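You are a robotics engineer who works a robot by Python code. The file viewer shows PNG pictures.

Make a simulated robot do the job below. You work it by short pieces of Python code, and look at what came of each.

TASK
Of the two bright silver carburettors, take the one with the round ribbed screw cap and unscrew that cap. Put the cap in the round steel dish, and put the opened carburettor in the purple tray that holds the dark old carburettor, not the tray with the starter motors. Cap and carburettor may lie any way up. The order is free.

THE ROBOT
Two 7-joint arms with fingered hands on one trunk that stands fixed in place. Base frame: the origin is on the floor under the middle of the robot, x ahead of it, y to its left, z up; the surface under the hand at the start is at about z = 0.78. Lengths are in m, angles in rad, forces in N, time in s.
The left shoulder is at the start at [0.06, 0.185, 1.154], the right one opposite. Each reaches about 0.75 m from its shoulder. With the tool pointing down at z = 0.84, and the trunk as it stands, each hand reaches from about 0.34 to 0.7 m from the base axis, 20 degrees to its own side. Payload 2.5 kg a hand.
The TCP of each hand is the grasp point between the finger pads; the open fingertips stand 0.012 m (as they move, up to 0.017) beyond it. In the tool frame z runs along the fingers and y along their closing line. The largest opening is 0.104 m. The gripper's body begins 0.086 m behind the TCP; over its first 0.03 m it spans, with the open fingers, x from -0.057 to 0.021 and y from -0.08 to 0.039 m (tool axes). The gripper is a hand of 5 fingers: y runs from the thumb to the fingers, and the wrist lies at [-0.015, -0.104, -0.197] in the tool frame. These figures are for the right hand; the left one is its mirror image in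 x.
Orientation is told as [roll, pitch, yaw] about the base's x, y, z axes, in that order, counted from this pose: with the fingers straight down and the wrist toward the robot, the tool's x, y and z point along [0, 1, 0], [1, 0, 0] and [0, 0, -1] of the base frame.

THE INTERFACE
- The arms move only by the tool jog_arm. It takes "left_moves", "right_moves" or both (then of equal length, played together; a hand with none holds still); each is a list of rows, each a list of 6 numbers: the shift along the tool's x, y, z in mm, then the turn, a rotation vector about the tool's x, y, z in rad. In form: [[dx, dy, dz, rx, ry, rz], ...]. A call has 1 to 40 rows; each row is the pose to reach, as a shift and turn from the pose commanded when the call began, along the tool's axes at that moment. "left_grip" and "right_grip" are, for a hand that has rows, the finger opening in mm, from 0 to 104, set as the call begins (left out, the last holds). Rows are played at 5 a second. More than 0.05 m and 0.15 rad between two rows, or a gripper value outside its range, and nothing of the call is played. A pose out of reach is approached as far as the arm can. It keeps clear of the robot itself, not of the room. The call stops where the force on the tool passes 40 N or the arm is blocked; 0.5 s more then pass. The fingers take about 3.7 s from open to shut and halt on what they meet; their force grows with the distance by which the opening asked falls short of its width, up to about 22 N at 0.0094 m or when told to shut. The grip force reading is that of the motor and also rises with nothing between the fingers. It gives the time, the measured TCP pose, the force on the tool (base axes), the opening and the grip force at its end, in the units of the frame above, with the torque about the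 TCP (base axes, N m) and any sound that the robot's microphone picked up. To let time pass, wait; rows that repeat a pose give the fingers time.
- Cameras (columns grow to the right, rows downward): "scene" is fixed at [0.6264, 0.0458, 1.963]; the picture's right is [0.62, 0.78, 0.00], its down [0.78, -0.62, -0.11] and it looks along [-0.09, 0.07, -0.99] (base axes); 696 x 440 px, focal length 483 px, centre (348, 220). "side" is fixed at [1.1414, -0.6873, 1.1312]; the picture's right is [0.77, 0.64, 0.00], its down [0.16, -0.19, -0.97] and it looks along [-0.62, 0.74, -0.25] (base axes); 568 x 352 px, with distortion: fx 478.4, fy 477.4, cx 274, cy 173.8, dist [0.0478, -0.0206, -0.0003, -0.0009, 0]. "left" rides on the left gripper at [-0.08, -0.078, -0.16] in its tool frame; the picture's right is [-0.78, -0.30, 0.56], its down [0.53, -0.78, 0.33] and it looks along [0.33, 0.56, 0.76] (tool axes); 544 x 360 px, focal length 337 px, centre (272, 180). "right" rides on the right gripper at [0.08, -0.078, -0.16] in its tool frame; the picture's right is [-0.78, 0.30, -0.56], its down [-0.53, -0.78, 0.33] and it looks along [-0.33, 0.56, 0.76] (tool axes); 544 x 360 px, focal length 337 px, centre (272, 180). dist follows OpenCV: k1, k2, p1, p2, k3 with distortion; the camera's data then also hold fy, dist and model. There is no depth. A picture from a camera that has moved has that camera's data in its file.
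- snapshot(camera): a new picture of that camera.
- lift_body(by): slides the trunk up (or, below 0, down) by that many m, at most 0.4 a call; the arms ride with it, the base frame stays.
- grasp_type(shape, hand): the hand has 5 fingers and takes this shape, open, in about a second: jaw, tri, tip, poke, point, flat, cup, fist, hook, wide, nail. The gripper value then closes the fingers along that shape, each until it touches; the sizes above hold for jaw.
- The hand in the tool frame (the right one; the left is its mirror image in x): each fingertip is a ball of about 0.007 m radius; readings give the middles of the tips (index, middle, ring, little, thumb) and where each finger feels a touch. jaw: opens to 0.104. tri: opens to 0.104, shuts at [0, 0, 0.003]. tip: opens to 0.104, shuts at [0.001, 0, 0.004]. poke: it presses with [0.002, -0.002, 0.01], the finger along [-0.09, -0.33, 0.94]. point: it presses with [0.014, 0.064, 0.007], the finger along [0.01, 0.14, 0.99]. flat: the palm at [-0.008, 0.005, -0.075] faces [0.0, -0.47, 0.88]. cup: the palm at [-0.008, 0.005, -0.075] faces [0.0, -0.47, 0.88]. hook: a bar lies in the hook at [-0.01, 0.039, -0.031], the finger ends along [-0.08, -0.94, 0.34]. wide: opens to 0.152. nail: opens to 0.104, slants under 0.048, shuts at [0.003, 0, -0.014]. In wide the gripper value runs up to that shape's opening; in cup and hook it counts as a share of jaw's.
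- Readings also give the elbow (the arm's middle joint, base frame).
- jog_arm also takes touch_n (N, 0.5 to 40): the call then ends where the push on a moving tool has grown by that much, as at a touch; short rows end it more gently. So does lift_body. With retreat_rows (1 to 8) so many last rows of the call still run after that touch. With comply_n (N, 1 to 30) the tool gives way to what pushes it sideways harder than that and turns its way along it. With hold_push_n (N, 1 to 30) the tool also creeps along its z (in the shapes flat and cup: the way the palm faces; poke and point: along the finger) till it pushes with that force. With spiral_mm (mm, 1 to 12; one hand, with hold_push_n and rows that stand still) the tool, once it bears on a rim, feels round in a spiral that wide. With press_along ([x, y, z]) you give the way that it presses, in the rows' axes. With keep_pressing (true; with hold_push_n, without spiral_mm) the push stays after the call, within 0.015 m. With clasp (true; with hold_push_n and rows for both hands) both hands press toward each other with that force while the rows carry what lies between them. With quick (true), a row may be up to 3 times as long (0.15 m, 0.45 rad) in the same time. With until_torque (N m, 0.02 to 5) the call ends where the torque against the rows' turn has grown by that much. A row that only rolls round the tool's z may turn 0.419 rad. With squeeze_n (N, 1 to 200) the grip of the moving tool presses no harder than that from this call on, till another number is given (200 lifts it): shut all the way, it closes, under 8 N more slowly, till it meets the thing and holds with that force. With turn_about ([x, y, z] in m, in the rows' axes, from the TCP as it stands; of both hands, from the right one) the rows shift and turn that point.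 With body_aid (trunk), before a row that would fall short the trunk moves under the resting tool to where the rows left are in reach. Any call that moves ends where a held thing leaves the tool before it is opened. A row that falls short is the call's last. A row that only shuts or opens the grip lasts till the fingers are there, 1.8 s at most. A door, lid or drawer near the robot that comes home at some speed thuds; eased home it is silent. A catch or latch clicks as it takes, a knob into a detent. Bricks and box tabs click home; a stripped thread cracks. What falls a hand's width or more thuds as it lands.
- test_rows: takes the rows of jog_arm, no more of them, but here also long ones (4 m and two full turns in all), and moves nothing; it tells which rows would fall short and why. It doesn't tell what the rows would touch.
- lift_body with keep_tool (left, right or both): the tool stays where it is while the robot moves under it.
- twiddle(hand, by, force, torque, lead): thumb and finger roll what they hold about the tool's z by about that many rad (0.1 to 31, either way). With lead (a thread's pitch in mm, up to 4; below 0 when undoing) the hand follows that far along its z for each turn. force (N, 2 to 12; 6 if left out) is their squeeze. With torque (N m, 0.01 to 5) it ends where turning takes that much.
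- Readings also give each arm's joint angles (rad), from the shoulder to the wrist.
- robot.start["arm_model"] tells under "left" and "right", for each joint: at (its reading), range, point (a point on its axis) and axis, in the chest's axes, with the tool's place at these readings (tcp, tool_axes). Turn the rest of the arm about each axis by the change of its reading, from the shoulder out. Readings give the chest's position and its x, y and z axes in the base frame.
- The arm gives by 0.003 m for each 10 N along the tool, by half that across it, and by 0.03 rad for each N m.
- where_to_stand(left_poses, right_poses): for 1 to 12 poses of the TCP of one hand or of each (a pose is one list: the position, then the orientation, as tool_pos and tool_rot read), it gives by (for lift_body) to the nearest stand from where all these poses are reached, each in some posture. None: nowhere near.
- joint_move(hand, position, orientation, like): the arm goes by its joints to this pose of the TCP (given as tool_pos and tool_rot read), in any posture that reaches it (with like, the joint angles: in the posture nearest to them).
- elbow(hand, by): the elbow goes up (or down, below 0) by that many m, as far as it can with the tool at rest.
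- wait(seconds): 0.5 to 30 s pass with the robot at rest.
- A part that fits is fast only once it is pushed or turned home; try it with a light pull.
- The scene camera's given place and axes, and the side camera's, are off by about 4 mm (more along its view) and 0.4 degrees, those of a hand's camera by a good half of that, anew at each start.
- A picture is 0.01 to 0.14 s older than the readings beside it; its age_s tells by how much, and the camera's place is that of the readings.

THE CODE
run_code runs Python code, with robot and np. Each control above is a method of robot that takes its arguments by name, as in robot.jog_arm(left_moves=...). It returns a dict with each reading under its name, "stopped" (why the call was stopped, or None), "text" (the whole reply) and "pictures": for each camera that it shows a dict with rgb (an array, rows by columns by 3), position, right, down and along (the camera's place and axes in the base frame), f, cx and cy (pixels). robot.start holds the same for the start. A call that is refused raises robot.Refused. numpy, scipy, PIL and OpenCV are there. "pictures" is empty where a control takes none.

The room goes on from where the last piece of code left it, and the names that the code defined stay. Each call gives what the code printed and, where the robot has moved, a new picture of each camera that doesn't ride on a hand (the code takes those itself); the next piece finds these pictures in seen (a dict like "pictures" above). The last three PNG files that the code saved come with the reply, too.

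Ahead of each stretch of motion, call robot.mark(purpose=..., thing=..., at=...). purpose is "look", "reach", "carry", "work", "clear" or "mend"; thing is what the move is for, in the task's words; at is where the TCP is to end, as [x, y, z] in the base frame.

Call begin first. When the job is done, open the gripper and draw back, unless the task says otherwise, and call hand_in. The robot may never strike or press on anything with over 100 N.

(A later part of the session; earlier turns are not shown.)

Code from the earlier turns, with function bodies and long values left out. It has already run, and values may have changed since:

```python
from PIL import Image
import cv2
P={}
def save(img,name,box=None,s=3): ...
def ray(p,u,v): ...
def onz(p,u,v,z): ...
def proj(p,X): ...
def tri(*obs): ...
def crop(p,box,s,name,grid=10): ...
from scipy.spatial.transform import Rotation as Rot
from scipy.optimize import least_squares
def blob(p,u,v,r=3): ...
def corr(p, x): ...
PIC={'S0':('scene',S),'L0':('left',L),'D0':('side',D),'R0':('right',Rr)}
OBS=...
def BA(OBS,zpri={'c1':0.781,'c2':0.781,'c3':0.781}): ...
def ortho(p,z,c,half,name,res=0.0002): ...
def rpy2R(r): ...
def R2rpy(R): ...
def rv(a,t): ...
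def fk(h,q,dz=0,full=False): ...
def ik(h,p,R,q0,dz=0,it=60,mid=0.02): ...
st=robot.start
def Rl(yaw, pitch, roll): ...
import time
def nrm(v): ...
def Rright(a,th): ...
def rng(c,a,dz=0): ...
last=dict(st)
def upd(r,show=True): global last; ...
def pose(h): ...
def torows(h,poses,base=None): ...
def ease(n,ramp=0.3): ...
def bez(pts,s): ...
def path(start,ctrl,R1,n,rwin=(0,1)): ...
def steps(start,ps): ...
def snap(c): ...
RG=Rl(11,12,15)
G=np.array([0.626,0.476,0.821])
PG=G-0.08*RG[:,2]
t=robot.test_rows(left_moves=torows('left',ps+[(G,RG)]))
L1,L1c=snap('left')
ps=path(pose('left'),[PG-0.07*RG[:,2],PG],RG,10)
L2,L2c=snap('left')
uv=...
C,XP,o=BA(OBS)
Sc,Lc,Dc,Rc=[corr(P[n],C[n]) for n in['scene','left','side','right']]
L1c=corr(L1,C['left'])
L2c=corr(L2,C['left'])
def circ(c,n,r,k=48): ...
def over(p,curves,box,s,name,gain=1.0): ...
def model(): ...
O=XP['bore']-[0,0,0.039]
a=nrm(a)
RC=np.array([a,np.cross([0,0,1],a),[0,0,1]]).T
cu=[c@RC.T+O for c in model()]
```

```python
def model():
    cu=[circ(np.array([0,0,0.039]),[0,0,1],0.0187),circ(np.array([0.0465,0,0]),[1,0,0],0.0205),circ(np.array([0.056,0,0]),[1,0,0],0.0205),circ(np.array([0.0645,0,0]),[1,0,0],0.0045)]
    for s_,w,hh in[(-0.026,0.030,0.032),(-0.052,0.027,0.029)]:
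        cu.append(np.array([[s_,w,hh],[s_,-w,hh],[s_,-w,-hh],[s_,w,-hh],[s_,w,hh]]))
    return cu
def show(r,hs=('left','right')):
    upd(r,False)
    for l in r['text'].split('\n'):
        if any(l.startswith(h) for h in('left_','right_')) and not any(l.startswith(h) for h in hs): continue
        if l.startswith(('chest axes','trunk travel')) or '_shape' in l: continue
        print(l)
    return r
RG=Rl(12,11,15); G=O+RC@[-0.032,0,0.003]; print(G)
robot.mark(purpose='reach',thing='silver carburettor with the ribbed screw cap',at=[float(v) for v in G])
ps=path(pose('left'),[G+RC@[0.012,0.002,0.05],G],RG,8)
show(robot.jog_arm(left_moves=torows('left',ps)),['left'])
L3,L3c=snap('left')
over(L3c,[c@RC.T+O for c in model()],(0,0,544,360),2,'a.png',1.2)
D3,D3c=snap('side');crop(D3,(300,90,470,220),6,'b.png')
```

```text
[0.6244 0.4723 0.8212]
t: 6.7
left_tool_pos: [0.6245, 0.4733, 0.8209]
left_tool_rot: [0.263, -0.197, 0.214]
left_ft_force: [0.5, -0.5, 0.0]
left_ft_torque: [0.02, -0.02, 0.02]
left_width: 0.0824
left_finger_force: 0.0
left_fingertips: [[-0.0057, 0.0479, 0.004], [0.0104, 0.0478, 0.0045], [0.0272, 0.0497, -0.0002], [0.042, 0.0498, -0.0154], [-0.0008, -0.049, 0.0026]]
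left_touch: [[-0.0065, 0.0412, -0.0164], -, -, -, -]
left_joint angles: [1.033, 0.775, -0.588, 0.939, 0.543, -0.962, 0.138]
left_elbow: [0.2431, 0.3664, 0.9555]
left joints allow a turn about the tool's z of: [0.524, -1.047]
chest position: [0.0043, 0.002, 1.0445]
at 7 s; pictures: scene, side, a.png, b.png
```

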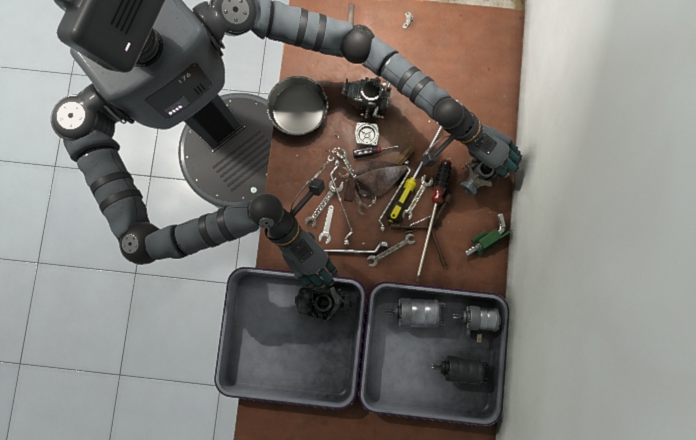

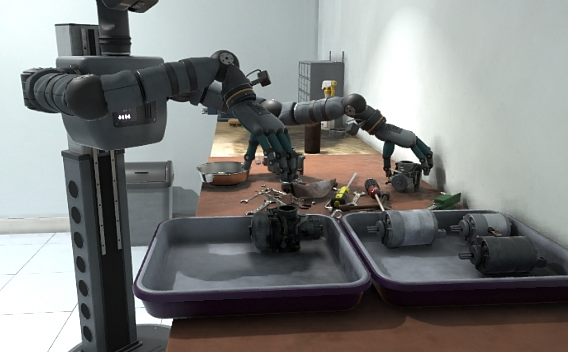

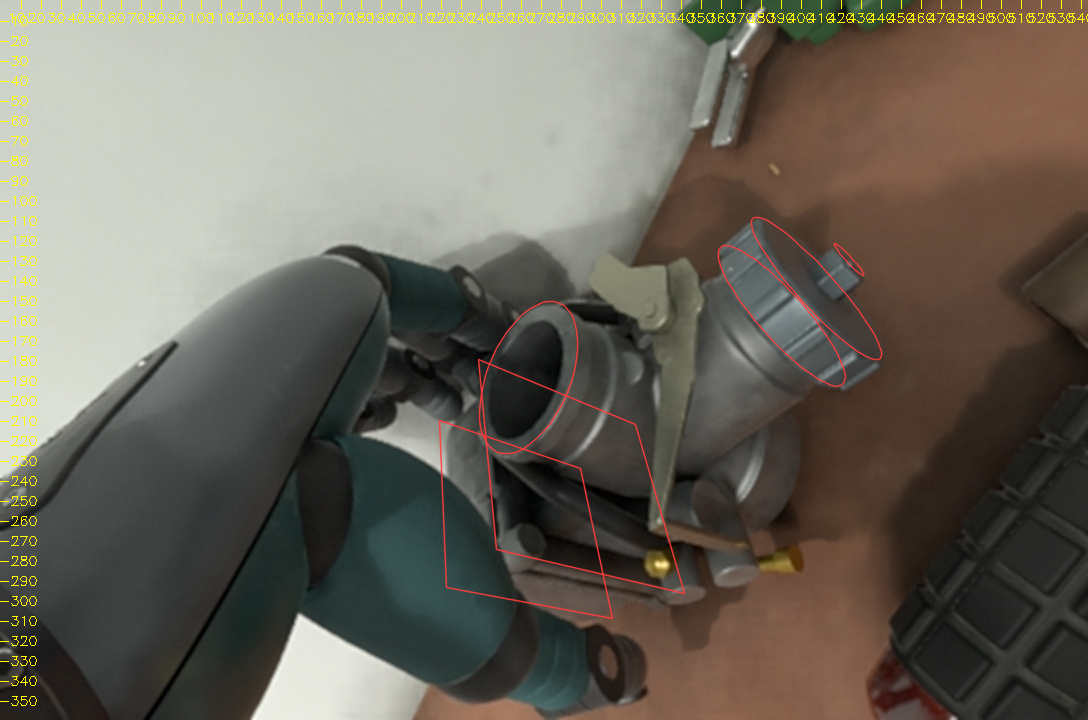

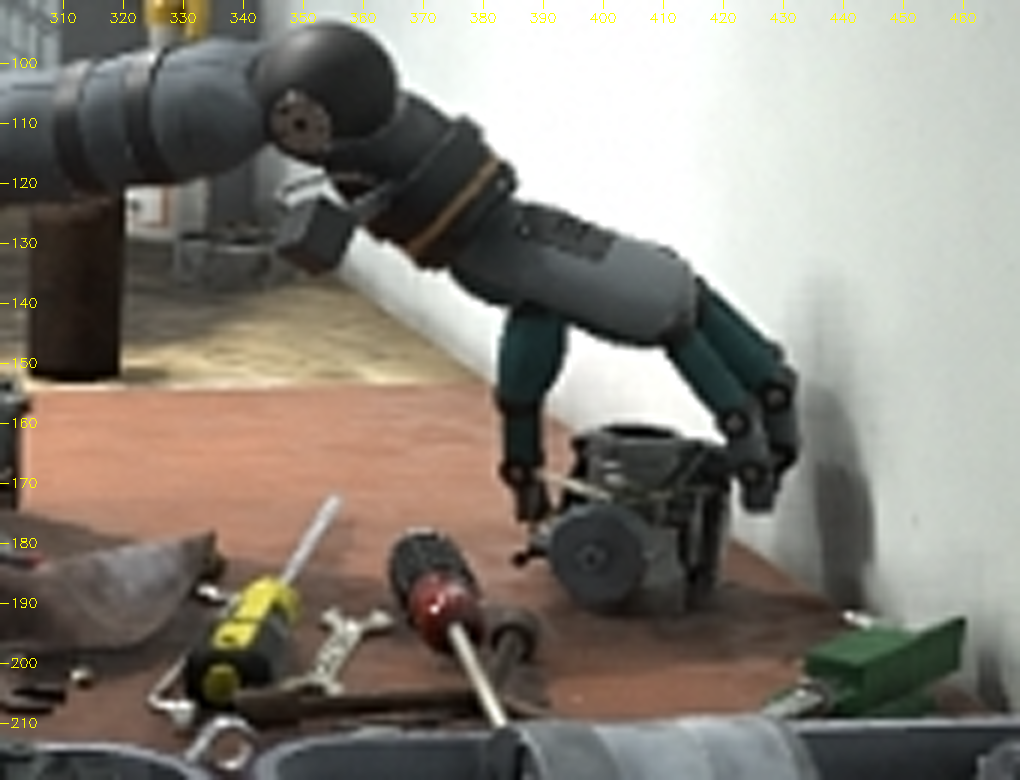

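```python
show(robot.jog_arm(left_moves=[[0,0,0,0,0,0]],left_grip=0),['left'])
L4,L4c=snap('left')
over(L4c,[c@RC.T+O for c in model()],(140,60,500,360),3,'a.png',1.2)
D3,D3c=snap('side');crop(D3,(300,90,470,220),6,'b.png')
```

```text
t: 8.8
left_tool_pos: [0.6252, 0.4734, 0.822]
left_tool_rot: [0.266, -0.192, 0.213]
left_ft_force: [-0.6, 1.6, 0.4]
left_mean force: [0.33, 0.48, 0.38]
left_ft_torque: [-0.04, 0.08, -0.08]
left_width: 0.0565
left_finger_force: 22.1
left_fingertips: [[-0.0053, 0.0405, 0.0041], [0.0102, 0.0383, 0.0044], [0.0276, 0.0338, -0.0003], [0.0421, 0.037, -0.0122], [0.0007, -0.0347, 0.0029]]
left_touch: [[-0.0068, 0.0396, -0.0186], [0.012, 0.0325, 0.0023], [0.0236, 0.0304, -0.0012], -, [0.0002, -0.0309, 0.0029]]
left_joint angles: [1.037, 0.773, -0.588, 0.937, 0.545, -0.965, 0.133]
left_elbow: [0.2431, 0.3664, 0.9555]
left joints allow a turn about the tool's z of: [0.524, -1.047]
chest position: [0.004, 0.0022, 1.0445]
at 9 s; pictures: scene, side, a.png, b.png
```

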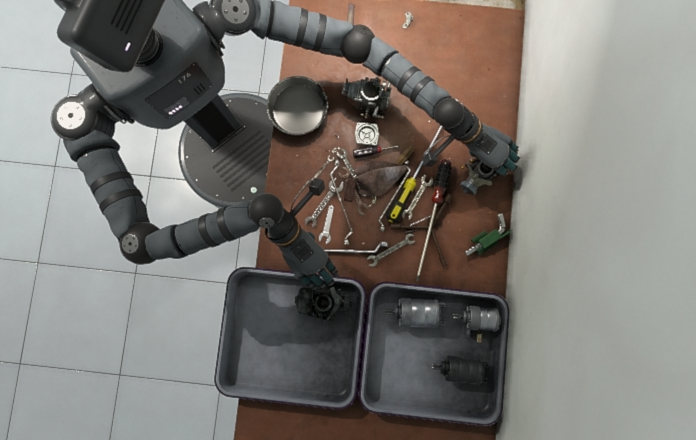

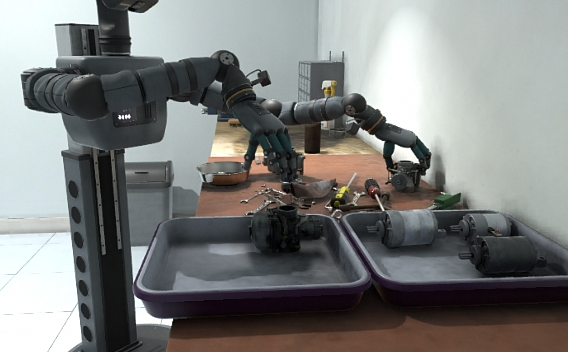

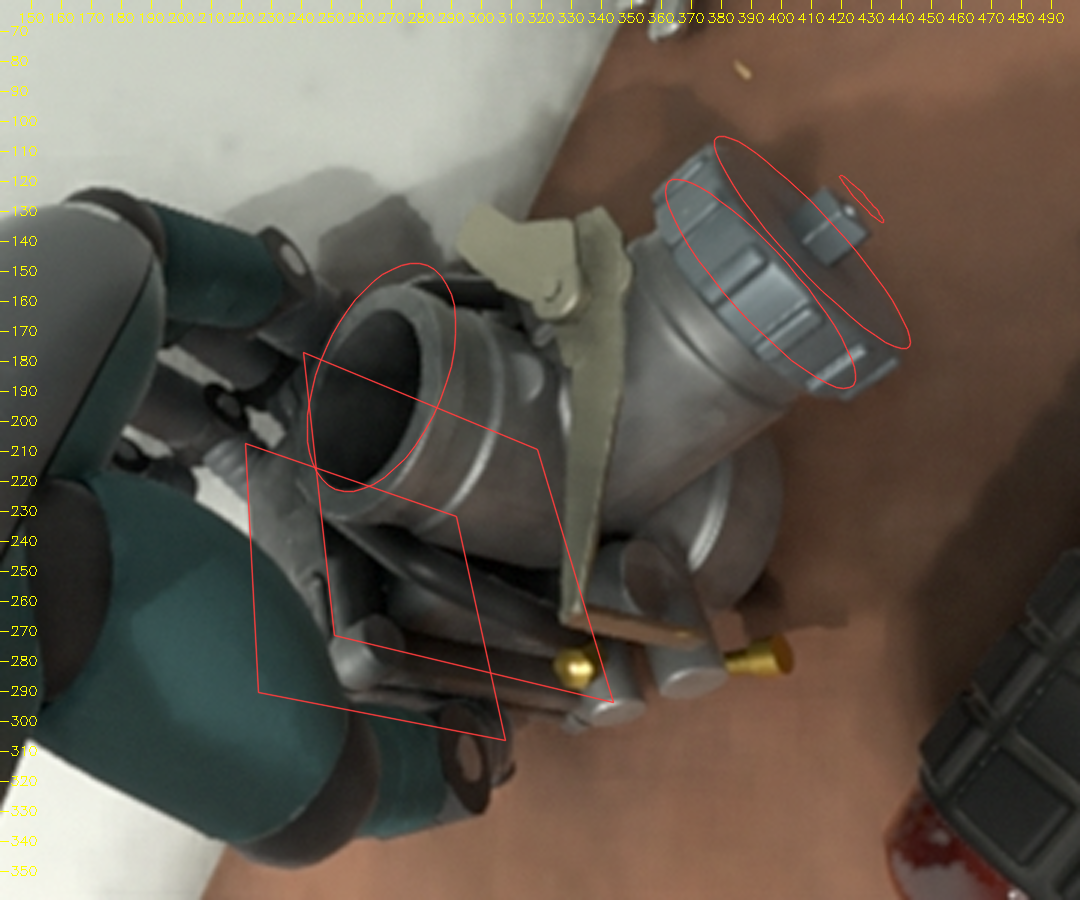

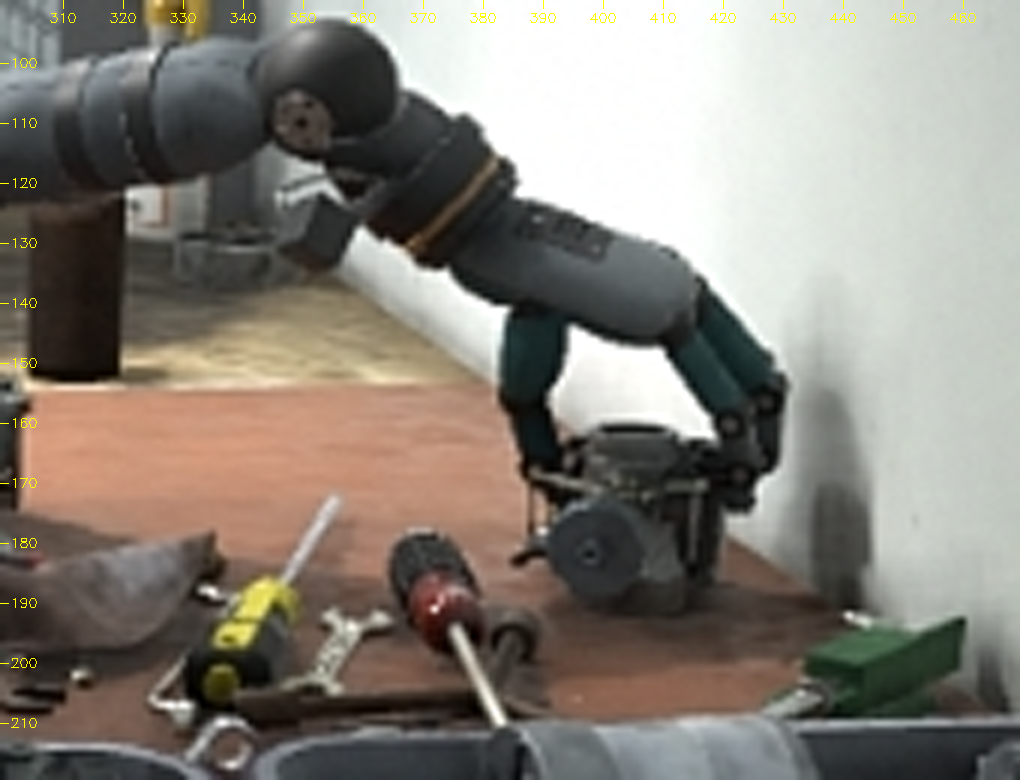

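```python
def tr(h,poses):
    t=robot.test_rows(**{h+'_moves':torows(h,poses)}); return t
c=np.array([0.42,0.1,1.0-0.11]);a=(0,-0.7,0.7)
t0=time.time()
ths=np.arange(-2.4,3.1,0.3)
t=tr('right',[(c,Rright(a,0))]+[(c,Rright(a,th)) for th in ths]);print(t['text'],time.time()-t0)
print(robot.snapshot(camera='side')['text'])
```

```text
every row is in reach
right fingertips at the last pose, as now bent (base frame): [[0.36, 0.102, 0.889], [0.362, 0.115, 0.901], [0.364, 0.124, 0.915], [0.368, 0.121, 0.939], [0.477, 0.094, 0.883]] 0.42835259437561035
taken
at 9 s; pictures: scene, side
```

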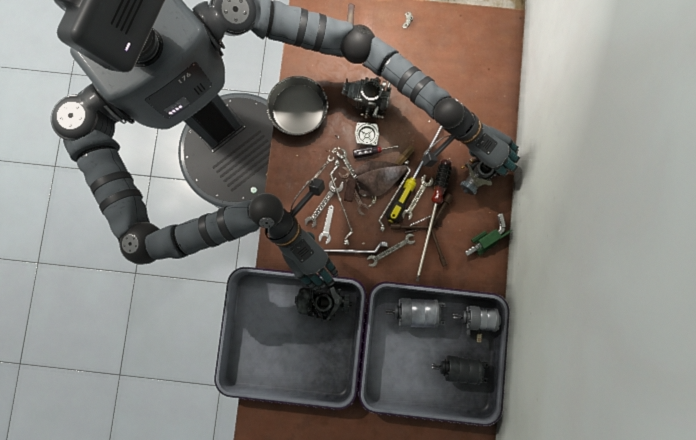

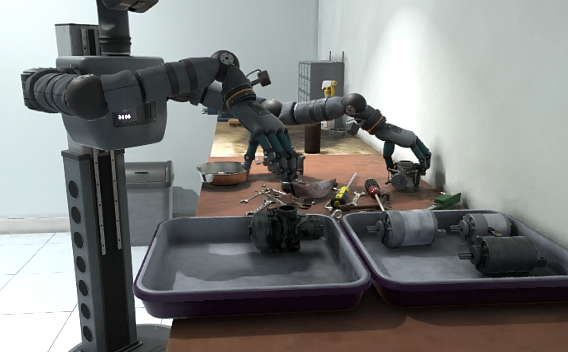

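```python
pL,RL=pose('left')
aT=RL.T@RC[:,0]; cT=RL.T@(O+RC@[0.051,0,0]-pL); print(aT,cT)
def Rleft(a,phi):
    # least turn from the grasp attitude, then phi about a
    a=nrm(a); a0=RL@aT; ax=np.cross(a0,a); ang=np.arctan2(np.linalg.norm(ax),a0@a)
    return rv(a,phi)@rv(nrm(ax),ang)@RL
def track(h,poses,q,dz):
    out=[]
    for p,R in poses:
        q,e,el=ik(h,p,R,q,dz,14,0.01); out.append(np.r_[q,e,el])
    return np.array(out)
for c,a in [((0.42,0.1,0.98),(0,-0.7,0.7)),((0.45,0.12,0.98),(-0.2,-0.68,0.7)),((0.45,0.08,0.98),(-0.15,-0.55,0.82)),((0.47,0.12,0.98),(-0.25,-0.8,0.5))]:
    c=np.array(c);c2=c-[0,0,0.11]
    print('==',c,a)
    for lo,hi in[(-1.5,3.0),(-3.0,3.0),(-3.9,3.3)]:
        t=tr('right',[(c2,Rright(a,0)),(c2,Rright(a,lo/2))]+[(c2,Rright(a,th)) for th in np.arange(lo,hi+0.01,0.3)]);print(lo,hi,t['text'].split('right fingertips')[0][:400])
    ths=list(np.arange(0,-3.01,-0.3))+list(np.arange(-3,3.01,0.3))
    T=track('right',[(c,Rright(a,th)) for th in ths],last['right_joint angles'],0)
    print(np.c_[ths,T][11::2].round(2))
    for phi in[-0.3,0,0.3,0.6]:
        R=Rleft(a,phi); p=c-R@cT
        T=track('left',path((pL+[0,0,0.11],RL),[p],R,10),last['left_joint angles'],0)
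        print('L',phi,T[-1].round(2),'wrist',(p+R@[0.015,-0.104,-0.197]).round(3),'cam',(p+R@[-0.08,-0.078,-0.16]).round(3))
```

```text
[-0.9648 -0.0009 -0.263 ] [-0.0818 -0.0018 -0.0187]
== [0.42 0.1  0.98] (0, -0.7, 0.7)
-1.5 3.0 every row is in reach

-3.0 3.0 every row is in reach

-3.9 3.3 every row is in reach

[[-3.    1.42  0.08 -1.3   0.91 -0.95  1.7   0.5   0.    0.33 -0.19  1.12]
 [-2.4   1.54  0.07 -1.42  1.07 -1.12  1.68  0.13  0.    0.33 -0.18  1.15]
 [-1.8   1.64  0.13 -1.52  1.38 -1.33  1.54 -0.14  0.    0.33 -0.2   1.17]
 [-1.2   1.72  0.23 -1.62  1.72 -1.64  1.34 -0.34  0.    0.33 -0.23  1.19]
 [-0.6   1.73  0.35 -1.73  1.99 -2.08  1.14 -0.52  0.    0.32 -0.26  1.19]
 [-0.    1.61  0.51 -1.8   2.12 -2.59  0.88 -0.81  0.    0.31 -0.3   1.16]
 [ 0.6   1.35  0.67 -1.65  2.04 -2.83  0.43 -1.39  0.    0.28 -0.34  1.1 ]
 [ 1.2   1.44  0.64 -1.8   1.79 -2.75 -0.19 -1.91  0.    0.29 -0.33  1.12]
 [ 1.8   1.6   0.47 -2.02  1.46 -2.82 -0.76 -2.2   0.    0.31 -0.29  1.15]
 [ 2.4   1.73  0.22 -2.23  1.14 -2.83 -1.2  -2.55  0.    0.33 -0.23  1.19]
 [ 3.    1.86 -0.03 -2.46  0.92 -2.83 -1.47 -2.97  0.    0.32 -0.16  1.22]]
L -0.3 [ 0.31  1.09 -0.36  2.16  1.1  -1.02  0.89  0.    0.12  0.42  1.04] wrist [0.322 0.274 1.088] cam [0.347 0.173 1.103]
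L 0 [ 0.    1.04 -0.23  2.38  0.53 -0.94  1.25  0.    0.08  0.42  1.01] wrist [0.267 0.247 1.061] cam [0.309 0.153 1.083]
L 0.3 [-0.22  0.77 -0.24  2.47 -0.08 -0.97  1.41  0.    0.04  0.37  0.96] wrist [0.226 0.21  1.024] cam [0.281 0.126 1.056]
L 0.6 [-0.36  0.46 -0.34  2.41 -0.73 -0.87  1.58  0.   -0.01  0.3   0.92] wrist [0.203 0.166 0.98 ] cam [0.266 0.095 1.025]
== [0.45 0.12 0.98] (-0.2, -0.68, 0.7)
-1.5 3.0 right hand would fall short: row 9, 10, 11, 12 (row 9: joint 5 at its end (1 is at the shoulder); short by 0.002 m and 0.227 rad; another posture of the arm reaches the last pose; with body_aid the robot looks for a place from which the rows are in reach)

-3.0 3.0 right hand would fall short: row 14, 15, 16, 17, 18 (row 14: joint 5 at its end (1 is at the shoulder); short by 0.001 m and 0.227 rad; another posture of the arm reaches the last pose; with body_aid the robot looks for a place from which the rows are in reach)

-3.9 3.3 right hand would fall short: row 17, 18, 19, 20, 21 (row 17: joint 5 at its end (1 is at the shoulder); short by 0.001 m and 0.227 rad; another posture of the arm reaches the last pose; with body_aid the robot looks for a place from which the rows are in reach)

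[[-3.    1.39  0.06 -1.19  0.98 -1.16  1.56  0.61  0.    0.33 -0.18  1.11]
 [-2.4   1.53  0.03 -1.36  1.08 -1.3   1.59  0.27  0.    0.33 -0.17  1.15]
 [-1.8   1.65  0.06 -1.52  1.35 -1.5   1.49  0.03  0.    0.33 -0.18  1.18]
 [-1.2   1.74  0.11 -1.68  1.65 -1.79  1.34 -0.13  0.    0.33 -0.19  1.2 ]
 [-0.6   1.79  0.18 -1.85  1.91 -2.23  1.2  -0.26  0.    0.32 -0.21  1.21]
 [-0.    1.74  0.3  -1.98  2.04 -2.8   1.04 -0.47  0.    0.32 -0.25  1.19]
 [ 0.6   1.08  0.53 -1.4   2.01 -2.83  0.68 -1.54  0.06  0.28 -0.3   1.05]
 [ 1.2   1.23  0.58 -1.55  1.8  -2.7   0.06 -2.21  0.    0.28 -0.32  1.07]
 [ 1.8   1.6   0.45 -1.98  1.51 -2.74 -0.52 -2.37  0.    0.31 -0.28  1.15]
 [ 2.4   1.77  0.22 -2.2   1.21 -2.83 -0.95 -2.6   0.    0.33 -0.23  1.2 ]
 [ 3.    1.92 -0.03 -2.45  1.01 -2.83 -1.23 -2.96  0.    0.32 -0.16  1.23]]
L -0.3 [ 0.46  0.97 -0.38  1.84  1.36 -1.02  0.35  0.    0.15  0.4   1.02] wrist [0.38  0.312 1.08 ] cam [0.383 0.208 1.096]
L 0 [ 0.14  1.05 -0.26  2.07  0.97 -0.67  0.72  0.    0.1   0.42  1.02] wrist [0.323 0.296 1.048] cam [0.344 0.196 1.073]
L 0.3 [-0.15  0.82 -0.11  2.2   0.35 -0.57  1.05  0.    0.05  0.38  0.97] wrist [0.279 0.267 1.008] cam [0.313 0.175 1.044]
L 0.6 [-0.29  0.44 -0.07  2.2  -0.22 -0.42  1.22  0.    0.01  0.3   0.91] wrist [0.251 0.228 0.962] cam [0.295 0.146 1.012]
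== [0.45 0.08 0.98] (-0.15, -0.55, 0.82)
-1.5 3.0 every row is in reach

-3.0 3.0 every row is in reach

-3.9 3.3 every row is in reach

[[-3.    1.5   0.06 -1.33  0.89 -1.09  1.7   0.62  0.    0.33 -0.18  1.14]
 [-2.4   1.62  0.01 -1.47  1.   -1.23  1.73  0.23  0.    0.33 -0.17  1.17]
 [-1.8   1.72  0.04 -1.61  1.29 -1.41  1.63 -0.05  0.    0.33 -0.18  1.19]
 [-1.2   1.81  0.12 -1.73  1.63 -1.68  1.46 -0.27  0.    0.32 -0.2   1.22]
 [-0.6   1.86  0.23 -1.85  1.92 -2.07  1.26 -0.48  0.    0.32 -0.23  1.22]
 [-0.    1.81  0.4  -1.94  2.08 -2.56  1.02 -0.76  0.    0.31 -0.27  1.21]
 [ 0.6   1.59  0.61 -1.83  2.05 -2.83  0.6  -1.33  0.    0.29 -0.32  1.15]
 [ 1.2   1.65  0.63 -1.94  1.84 -2.73 -0.01 -1.92  0.    0.29 -0.33  1.16]
 [ 1.8   1.82  0.45 -2.18  1.52 -2.8  -0.61 -2.17  0.    0.31 -0.29  1.2 ]
 [ 2.4   1.91  0.19 -2.37  1.19 -2.83 -1.08 -2.49  0.    0.32 -0.22  1.23]
 [ 3.    1.97 -0.07 -2.54  0.94 -2.83 -1.39 -2.87  0.03  0.31 -0.15  1.24]]
L -0.3 [ 0.36  0.86 -0.37  1.88  1.3  -0.9   0.48  0.    0.14  0.39  0.99] wrist [0.371 0.283 1.045] cam [0.38  0.184 1.08 ]
L 0 [ 0.09  0.85 -0.29  2.1   0.79 -0.66  0.9   0.    0.1   0.38  0.97] wrist [0.315 0.259 1.018] cam [0.341 0.166 1.061]
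L 0.3 [-0.14  0.59 -0.2   2.21  0.16 -0.61  1.18  0.    0.05  0.33  0.93] wrist [0.272 0.221 0.985] cam [0.312 0.138 1.037]
L 0.6 [-0.29  0.24 -0.2   2.19 -0.47 -0.47  1.42  0.    0.    0.24  0.9 ] wrist [0.245 0.172 0.948] cam [0.294 0.104 1.011]
== [0.47 0.12 0.98] (-0.25, -0.8, 0.5)
-1.5 3.0 right hand would fall short: row 1, 2, 8, 9, 10, 11, 12, 13, 14, 15, 16, 17, 18 (row 1: joint 5 at its end (1 is at the shoulder); short by 0.021 m and 0.157 rad; another posture of the arm reaches the last pose; with body_aid the robot looks for a place from which the rows are in reach)

-3.0 3.0 right hand would fall short: row 1, 2, 3, 4, 13, 14, 15, 16, 17, 18, 19, 20, 21, 22, 23 (row 1: joint 5 at its end (1 is at the shoulder); short by 0.021 m and 0.157 rad; another posture of the arm reaches the last pose; with body_aid the robot looks for a place from which the rows are in reach)

-3.9 3.3 right hand would fall short: row 1, 2, 5, 6, 7, 16, 17, 18, 19, 20, 21, 22, 23, 24, 25, 26, 27 (row 1: joint 5 at its end (1 is at the shoulder); short by 0.021 m and 0.157 rad; another posture of the arm reaches the last pose; with body_aid the robot looks for a place from which the rows are in reach)

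[[-3.    1.25  0.14 -1.05  1.02 -1.17  1.46  0.45  0.    0.32 -0.21  1.08]
 [-2.4   1.39  0.16 -1.23  1.19 -1.35  1.43  0.19  0.    0.33 -0.21  1.11]
 [-1.8   1.5   0.21 -1.41  1.47 -1.6   1.32  0.02  0.    0.33 -0.22  1.14]
 [-1.2   1.6   0.26 -1.61  1.74 -1.98  1.19 -0.06  0.    0.33 -0.23  1.16]
 [-0.6   1.61  0.3  -1.79  1.94 -2.52  1.11 -0.13  0.    0.32 -0.25  1.16]
 [-0.    1.52  0.39 -1.9   2.03 -2.83  1.03 -0.31  0.1   0.32 -0.27  1.13]
 [ 0.6   0.94  0.55 -1.37  1.99 -2.83  0.62 -1.17  0.2   0.26 -0.31  1.02]
 [ 1.2   0.91  0.53 -1.28  1.66 -2.74 -0.15 -2.35  0.    0.26 -0.3   1.01]
 [ 1.8   1.29  0.47 -1.7   1.37 -2.8  -0.65 -2.51  0.    0.3  -0.29  1.08]
 [ 2.4   1.56  0.29 -2.02  1.12 -2.83 -1.01 -2.79  0.    0.32 -0.25  1.14]
 [ 3.    1.76  0.12 -2.26  1.   -2.83 -1.17 -2.97  0.05  0.33 -0.2   1.19]]
L -0.3 [ 0.74  0.91 -0.54  1.78  1.2  -1.22  0.34  0.    0.19  0.39  1.04] wrist [0.407 0.285 1.122] cam [0.404 0.181 1.113]
L 0 [ 0.43  1.02 -0.41  2.03  0.92 -0.89  0.61  0.    0.14  0.41  1.03] wrist [0.351 0.281 1.087] cam [0.365 0.177 1.087]
L 0.3 [ 0.08  0.93 -0.24  2.17  0.39 -0.69  0.93  0.    0.09  0.4   0.99] wrist [0.306 0.266 1.04 ] cam [0.335 0.165 1.054]
L 0.6 [-0.15  0.6  -0.12  2.18 -0.16 -0.5   1.08  0.    0.05  0.34  0.93] wrist [0.277 0.241 0.986] cam [0.316 0.147 1.015]
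at 9 s; pictures: scene, side
```

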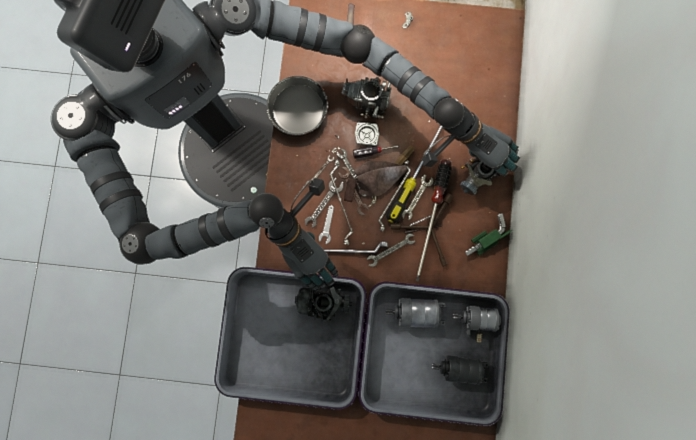

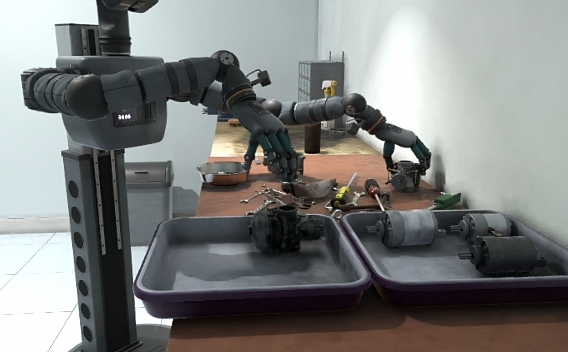

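```python
CW=np.array([0.44,0.08,0.98]); AW=nrm([0.03,-0.62,0.78])
RW=Rleft(AW,-0.3); PW=CW-RW@cT
robot.mark(purpose='carry',thing='silver carburettor with the ribbed screw cap',at=[float(v) for v in PW])
show(robot.lift_body(by=0.11),['left'])
L5,L5c=snap('left')
save(np.hstack([L4['rgb'][60:,200:480],L5['rgb'][60:,200:480]]),'a.png',None,2)
robot.mark(purpose='reach',thing='round ribbed screw cap',at=[float(v) for v in CW])
show(robot.grasp_type(shape='tri',hand='right'),['right'])
```

```text
t: 10.6
left_tool_pos: [0.6252, 0.4732, 0.9305]
left_tool_rot: [0.266, -0.192, 0.213]
left_ft_force: [-0.4, -0.6, -3.8]
left_ft_torque: [0.1, -0.02, 0.01]
left_width: 0.0532
left_finger_force: 22.3
left_fingertips: [[-0.0053, 0.0405, 0.0041], [0.0102, 0.0383, 0.0044], [0.0271, 0.0328, 0.0], [0.0421, 0.037, -0.0122], [-0.0013, -0.0337, 0.0038]]
left_touch: [[-0.0085, 0.0401, -0.014], [0.0111, 0.033, 0.0028], -, -, [-0.0005, -0.029, 0.0042]]
left_joint angles: [1.038, 0.784, -0.614, 0.946, 0.553, -0.96, 0.15]
left_elbow: [0.2375, 0.3668, 1.066]
chest position: [0.0067, 0.0027, 1.1526]
t: 11.5
right_tool_pos: [0.5449, 0.0076, 1.0124]
right_tool_rot: [-0.001, 0.002, 0.001]
right_ft_force: [0.0, 0.0, -0.3]
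right_ft_torque: [-0.01, -0.04, -0.02]
right_width: 0.1023
right_finger_force: 0.1
right_fingertips: [[0.0079, 0.0583, 0.0028], [-0.0092, 0.0597, 0.0036], [-0.0251, -0.0076, -0.05], [-0.0372, -0.0087, -0.0552], [0.0004, -0.0594, 0.0027]]
right_joint angles: [1.573, 0.257, -1.354, 1.459, -2.192, 1.525, -1.995]
right_elbow: [0.3259, -0.2353, 1.1579]
chest position: [0.0064, 0.0026, 1.1526]
at 12 s; pictures: scene, side, a.png
```

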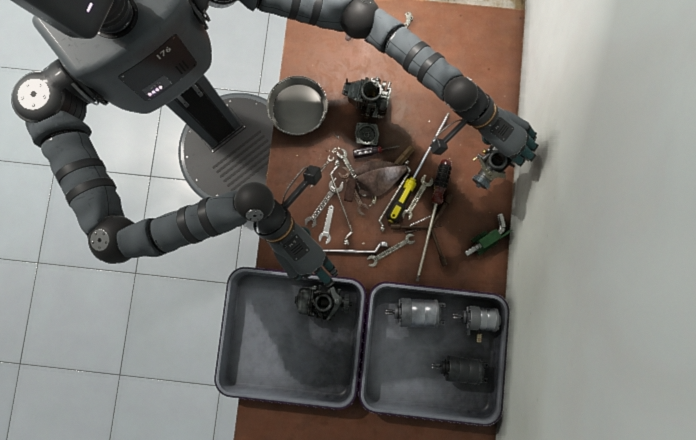

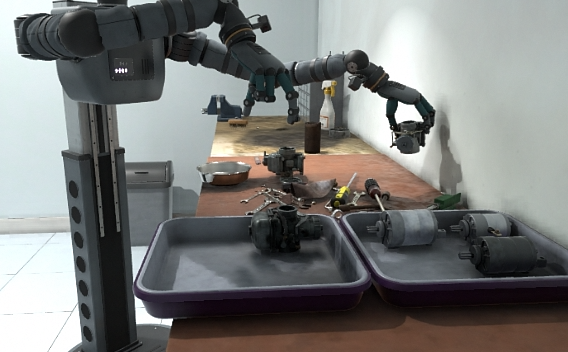

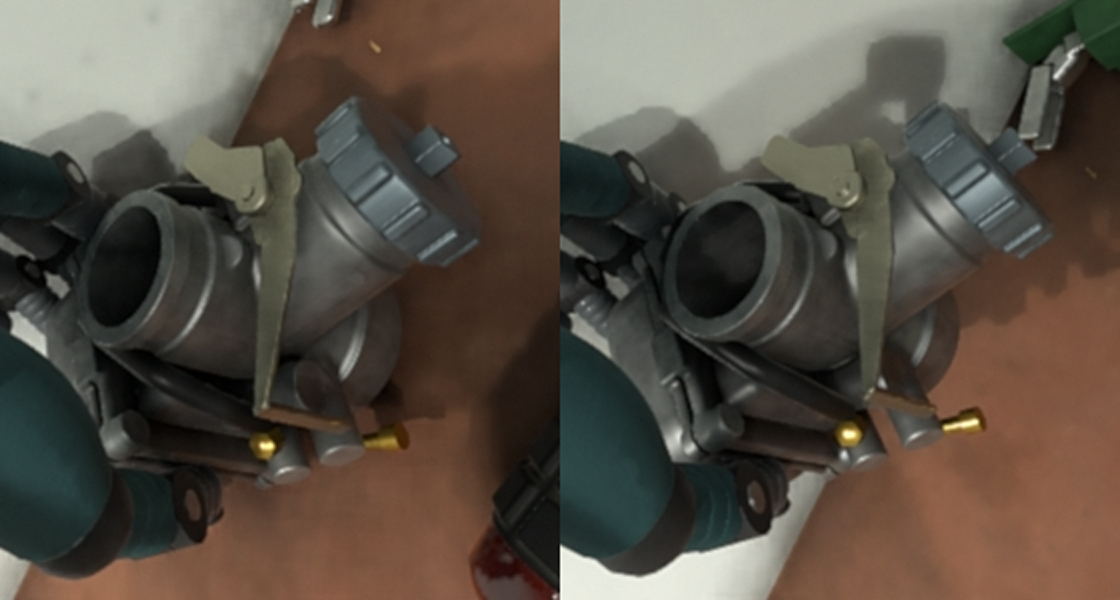

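```python
L6,L6c=snap('left'); D6,D6c=snap('side'); S6,S6c=snap('scene')
print(np.abs(L6['rgb'][100:300,250:450].astype(int)-L5['rgb'][100:300,250:450]).mean())
MP={k:RC.T@(XP[k]-O) for k in['bore','brass','ball','nip','lev']};print(MP)
over(L5,[],(200,90,470,340),4,'a.png',1.3)
over(L6,[],(200,90,470,340),4,'b.png',1.3)
over(D6,[],(360,70,460,170),9,'c.png',1.3)
```

```text
10.368775
{'bore': array([0.   , 0.   , 0.039]), 'brass': array([ 0.0165, -0.0426, -0.0178]), 'ball': array([-0.0088, -0.0343, -0.0027]), 'nip': array([ 0.0643, -0.    , -0.0008]), 'lev': array([ 0.0096, -0.0385,  0.018 ])}
at 12 s; pictures: a.png, b.png, c.png
```

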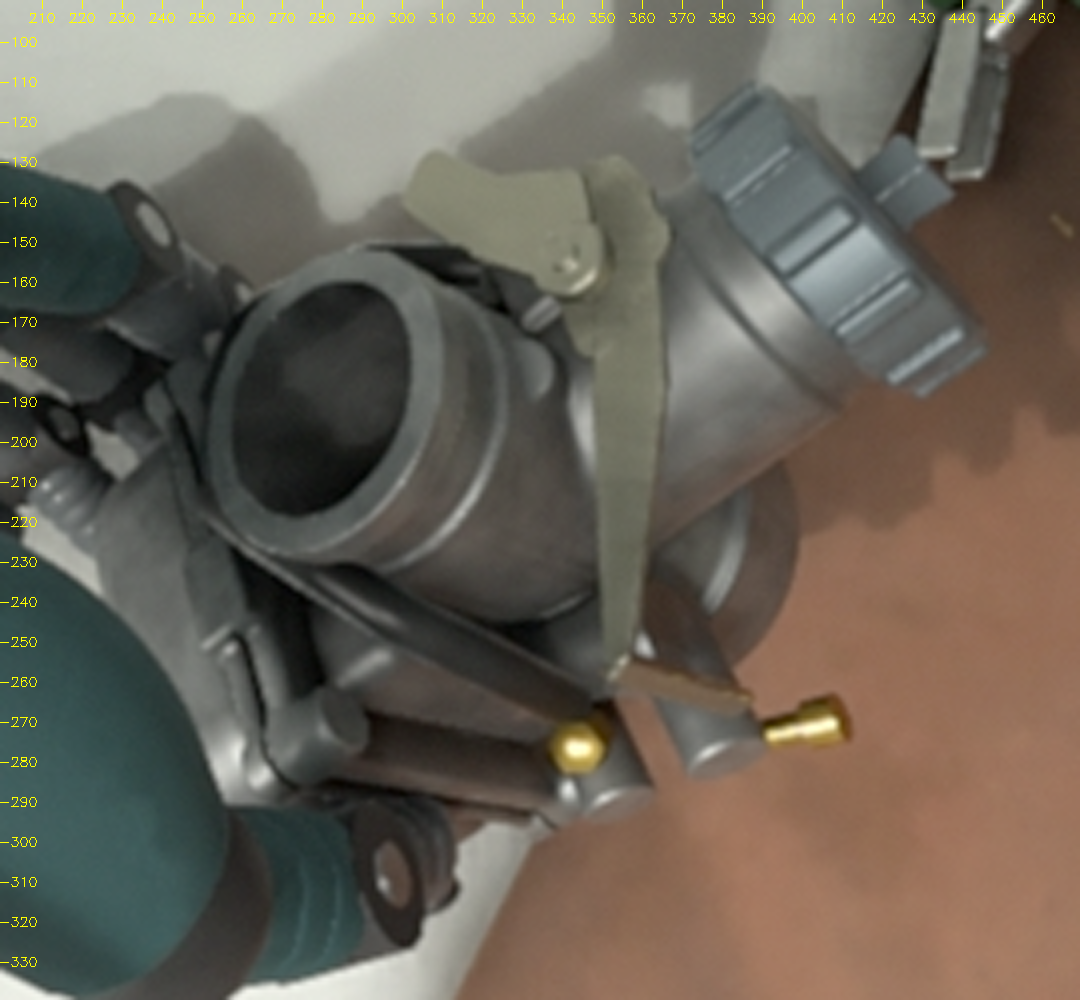

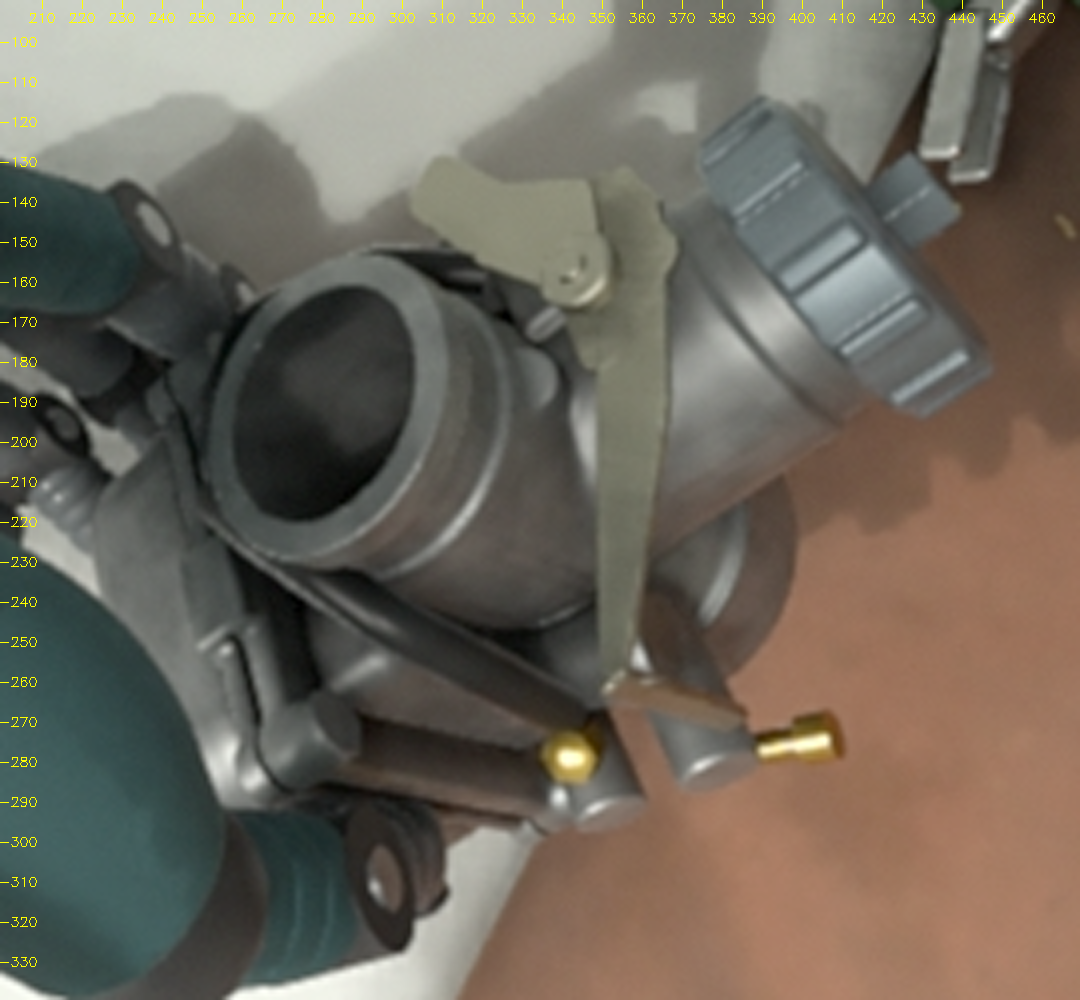

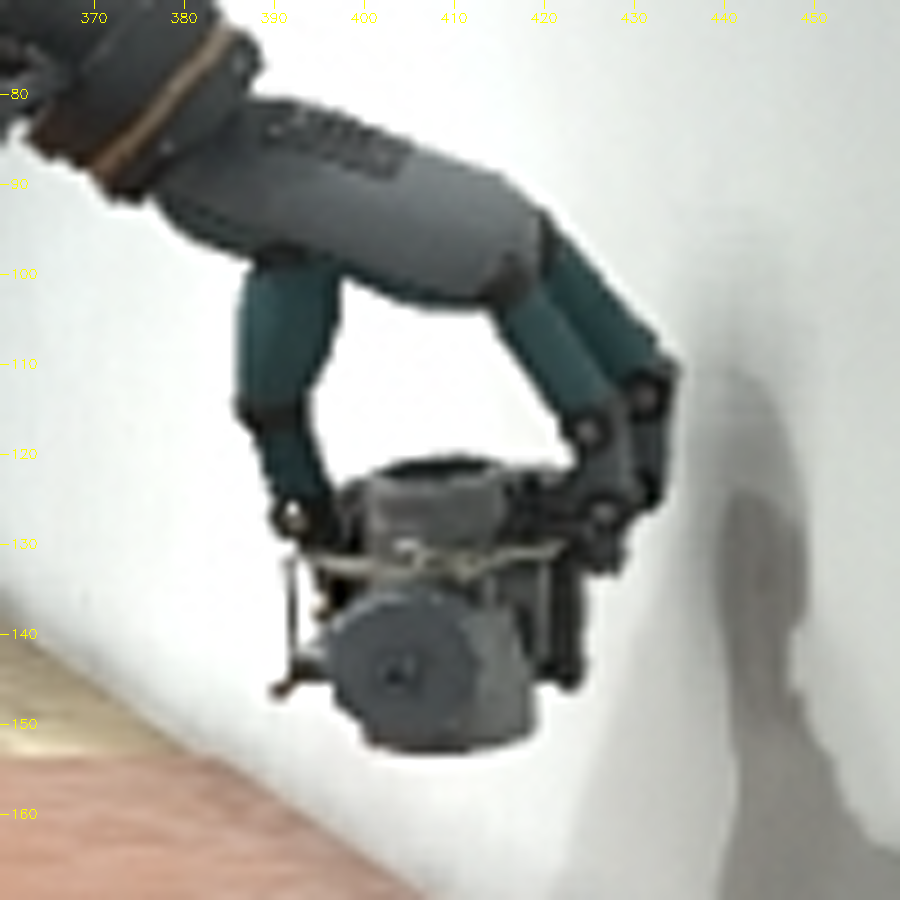

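```python
MP['nip']=np.array([0.0645,0,0])
def fitpose(obs,O0,R0_):
    def res(x):
        R=Rot.from_rotvec(x[:3]).as_matrix()@R0_; o=O0+x[3:]
        return np.concatenate([(proj(p,R@MP[k]+o)-[u,v])*w for p,k,u,v,w in obs])
    s=least_squares(res,np.zeros(6),x_scale=[1,1,1,.05,.05,.05]); print('res',s.fun.round(1))
    return O0+s.x[3:],Rot.from_rotvec(s.x[:3]).as_matrix()@R0_
O6,R6=fitpose([(L6c,'bore',281,190.3,1),(L6c,'ball',342.3,278.5,1),(L6c,'brass',407.5,273,1),(L6c,'lev',353.3,261,1),(L6c,'nip',433.5,135,1),
   (D6c,'bore',408.7,121.7,1),(D6c,'nip',403.7,144.3,1),(D6c,'brass',390.5,146.3,1),(D6c,'lev',391.8,131.2,1)],O+[0,0,.11],RC)
pL,RL=pose('left')
print(O6,R6);aT=RL.T@R6[:,0]; cT=RL.T@(O6+R6@[0.051,0,0]-pL); print(aT,cT); print(RL.T@R6)
for t_ in last['left_touch']:
    print(t_)
for t_ in [[-0.0085, 0.0401, -0.014], [0.0111, 0.033, 0.0028], [-0.0005, -0.029, 0.0042]]:
    print(R6.T@(pL+RL@t_-O6))
L7,L7c=snap('left')
print(np.abs(L6['rgb'][100:300,250:450].astype(int)-L7['rgb'][100:300,250:450]).mean())
over(L7c,[c@R6.T+O6 for c in model()],(200,90,470,340),4,'a.png',1.3)
```

```text
res [-0.5 -0.   0.2 -0.5 -0.1  0.4 -0.2 -0.5 -0.2  0.  -1.7  0.8 -0.8  0.5 -0.5  0.5 -0.7  1.1]
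[0.633  0.4415 0.9194] [[ 0.2573  0.9629 -0.082 ]
 [-0.9602  0.2452 -0.1338]
 [-0.1087  0.1131  0.9876]]
[-0.9883  0.0284 -0.1497] [-0.0848  0.0002 -0.0045]
[[-0.9883  0.0152  0.1516]
 [ 0.0284  0.996   0.0853]
 [-0.1497  0.0886 -0.9848]]
[-0.0077, 0.0396, -0.0142]
[0.0113, 0.0323, 0.0028]
None
None
[-0.0001, -0.0293, 0.0038]
[-0.0218  0.04    0.0243]
[-0.0439  0.0347  0.0101]
[-0.0344 -0.0271  0.0017]
1.1582
at 12 s; pictures: a.png
```

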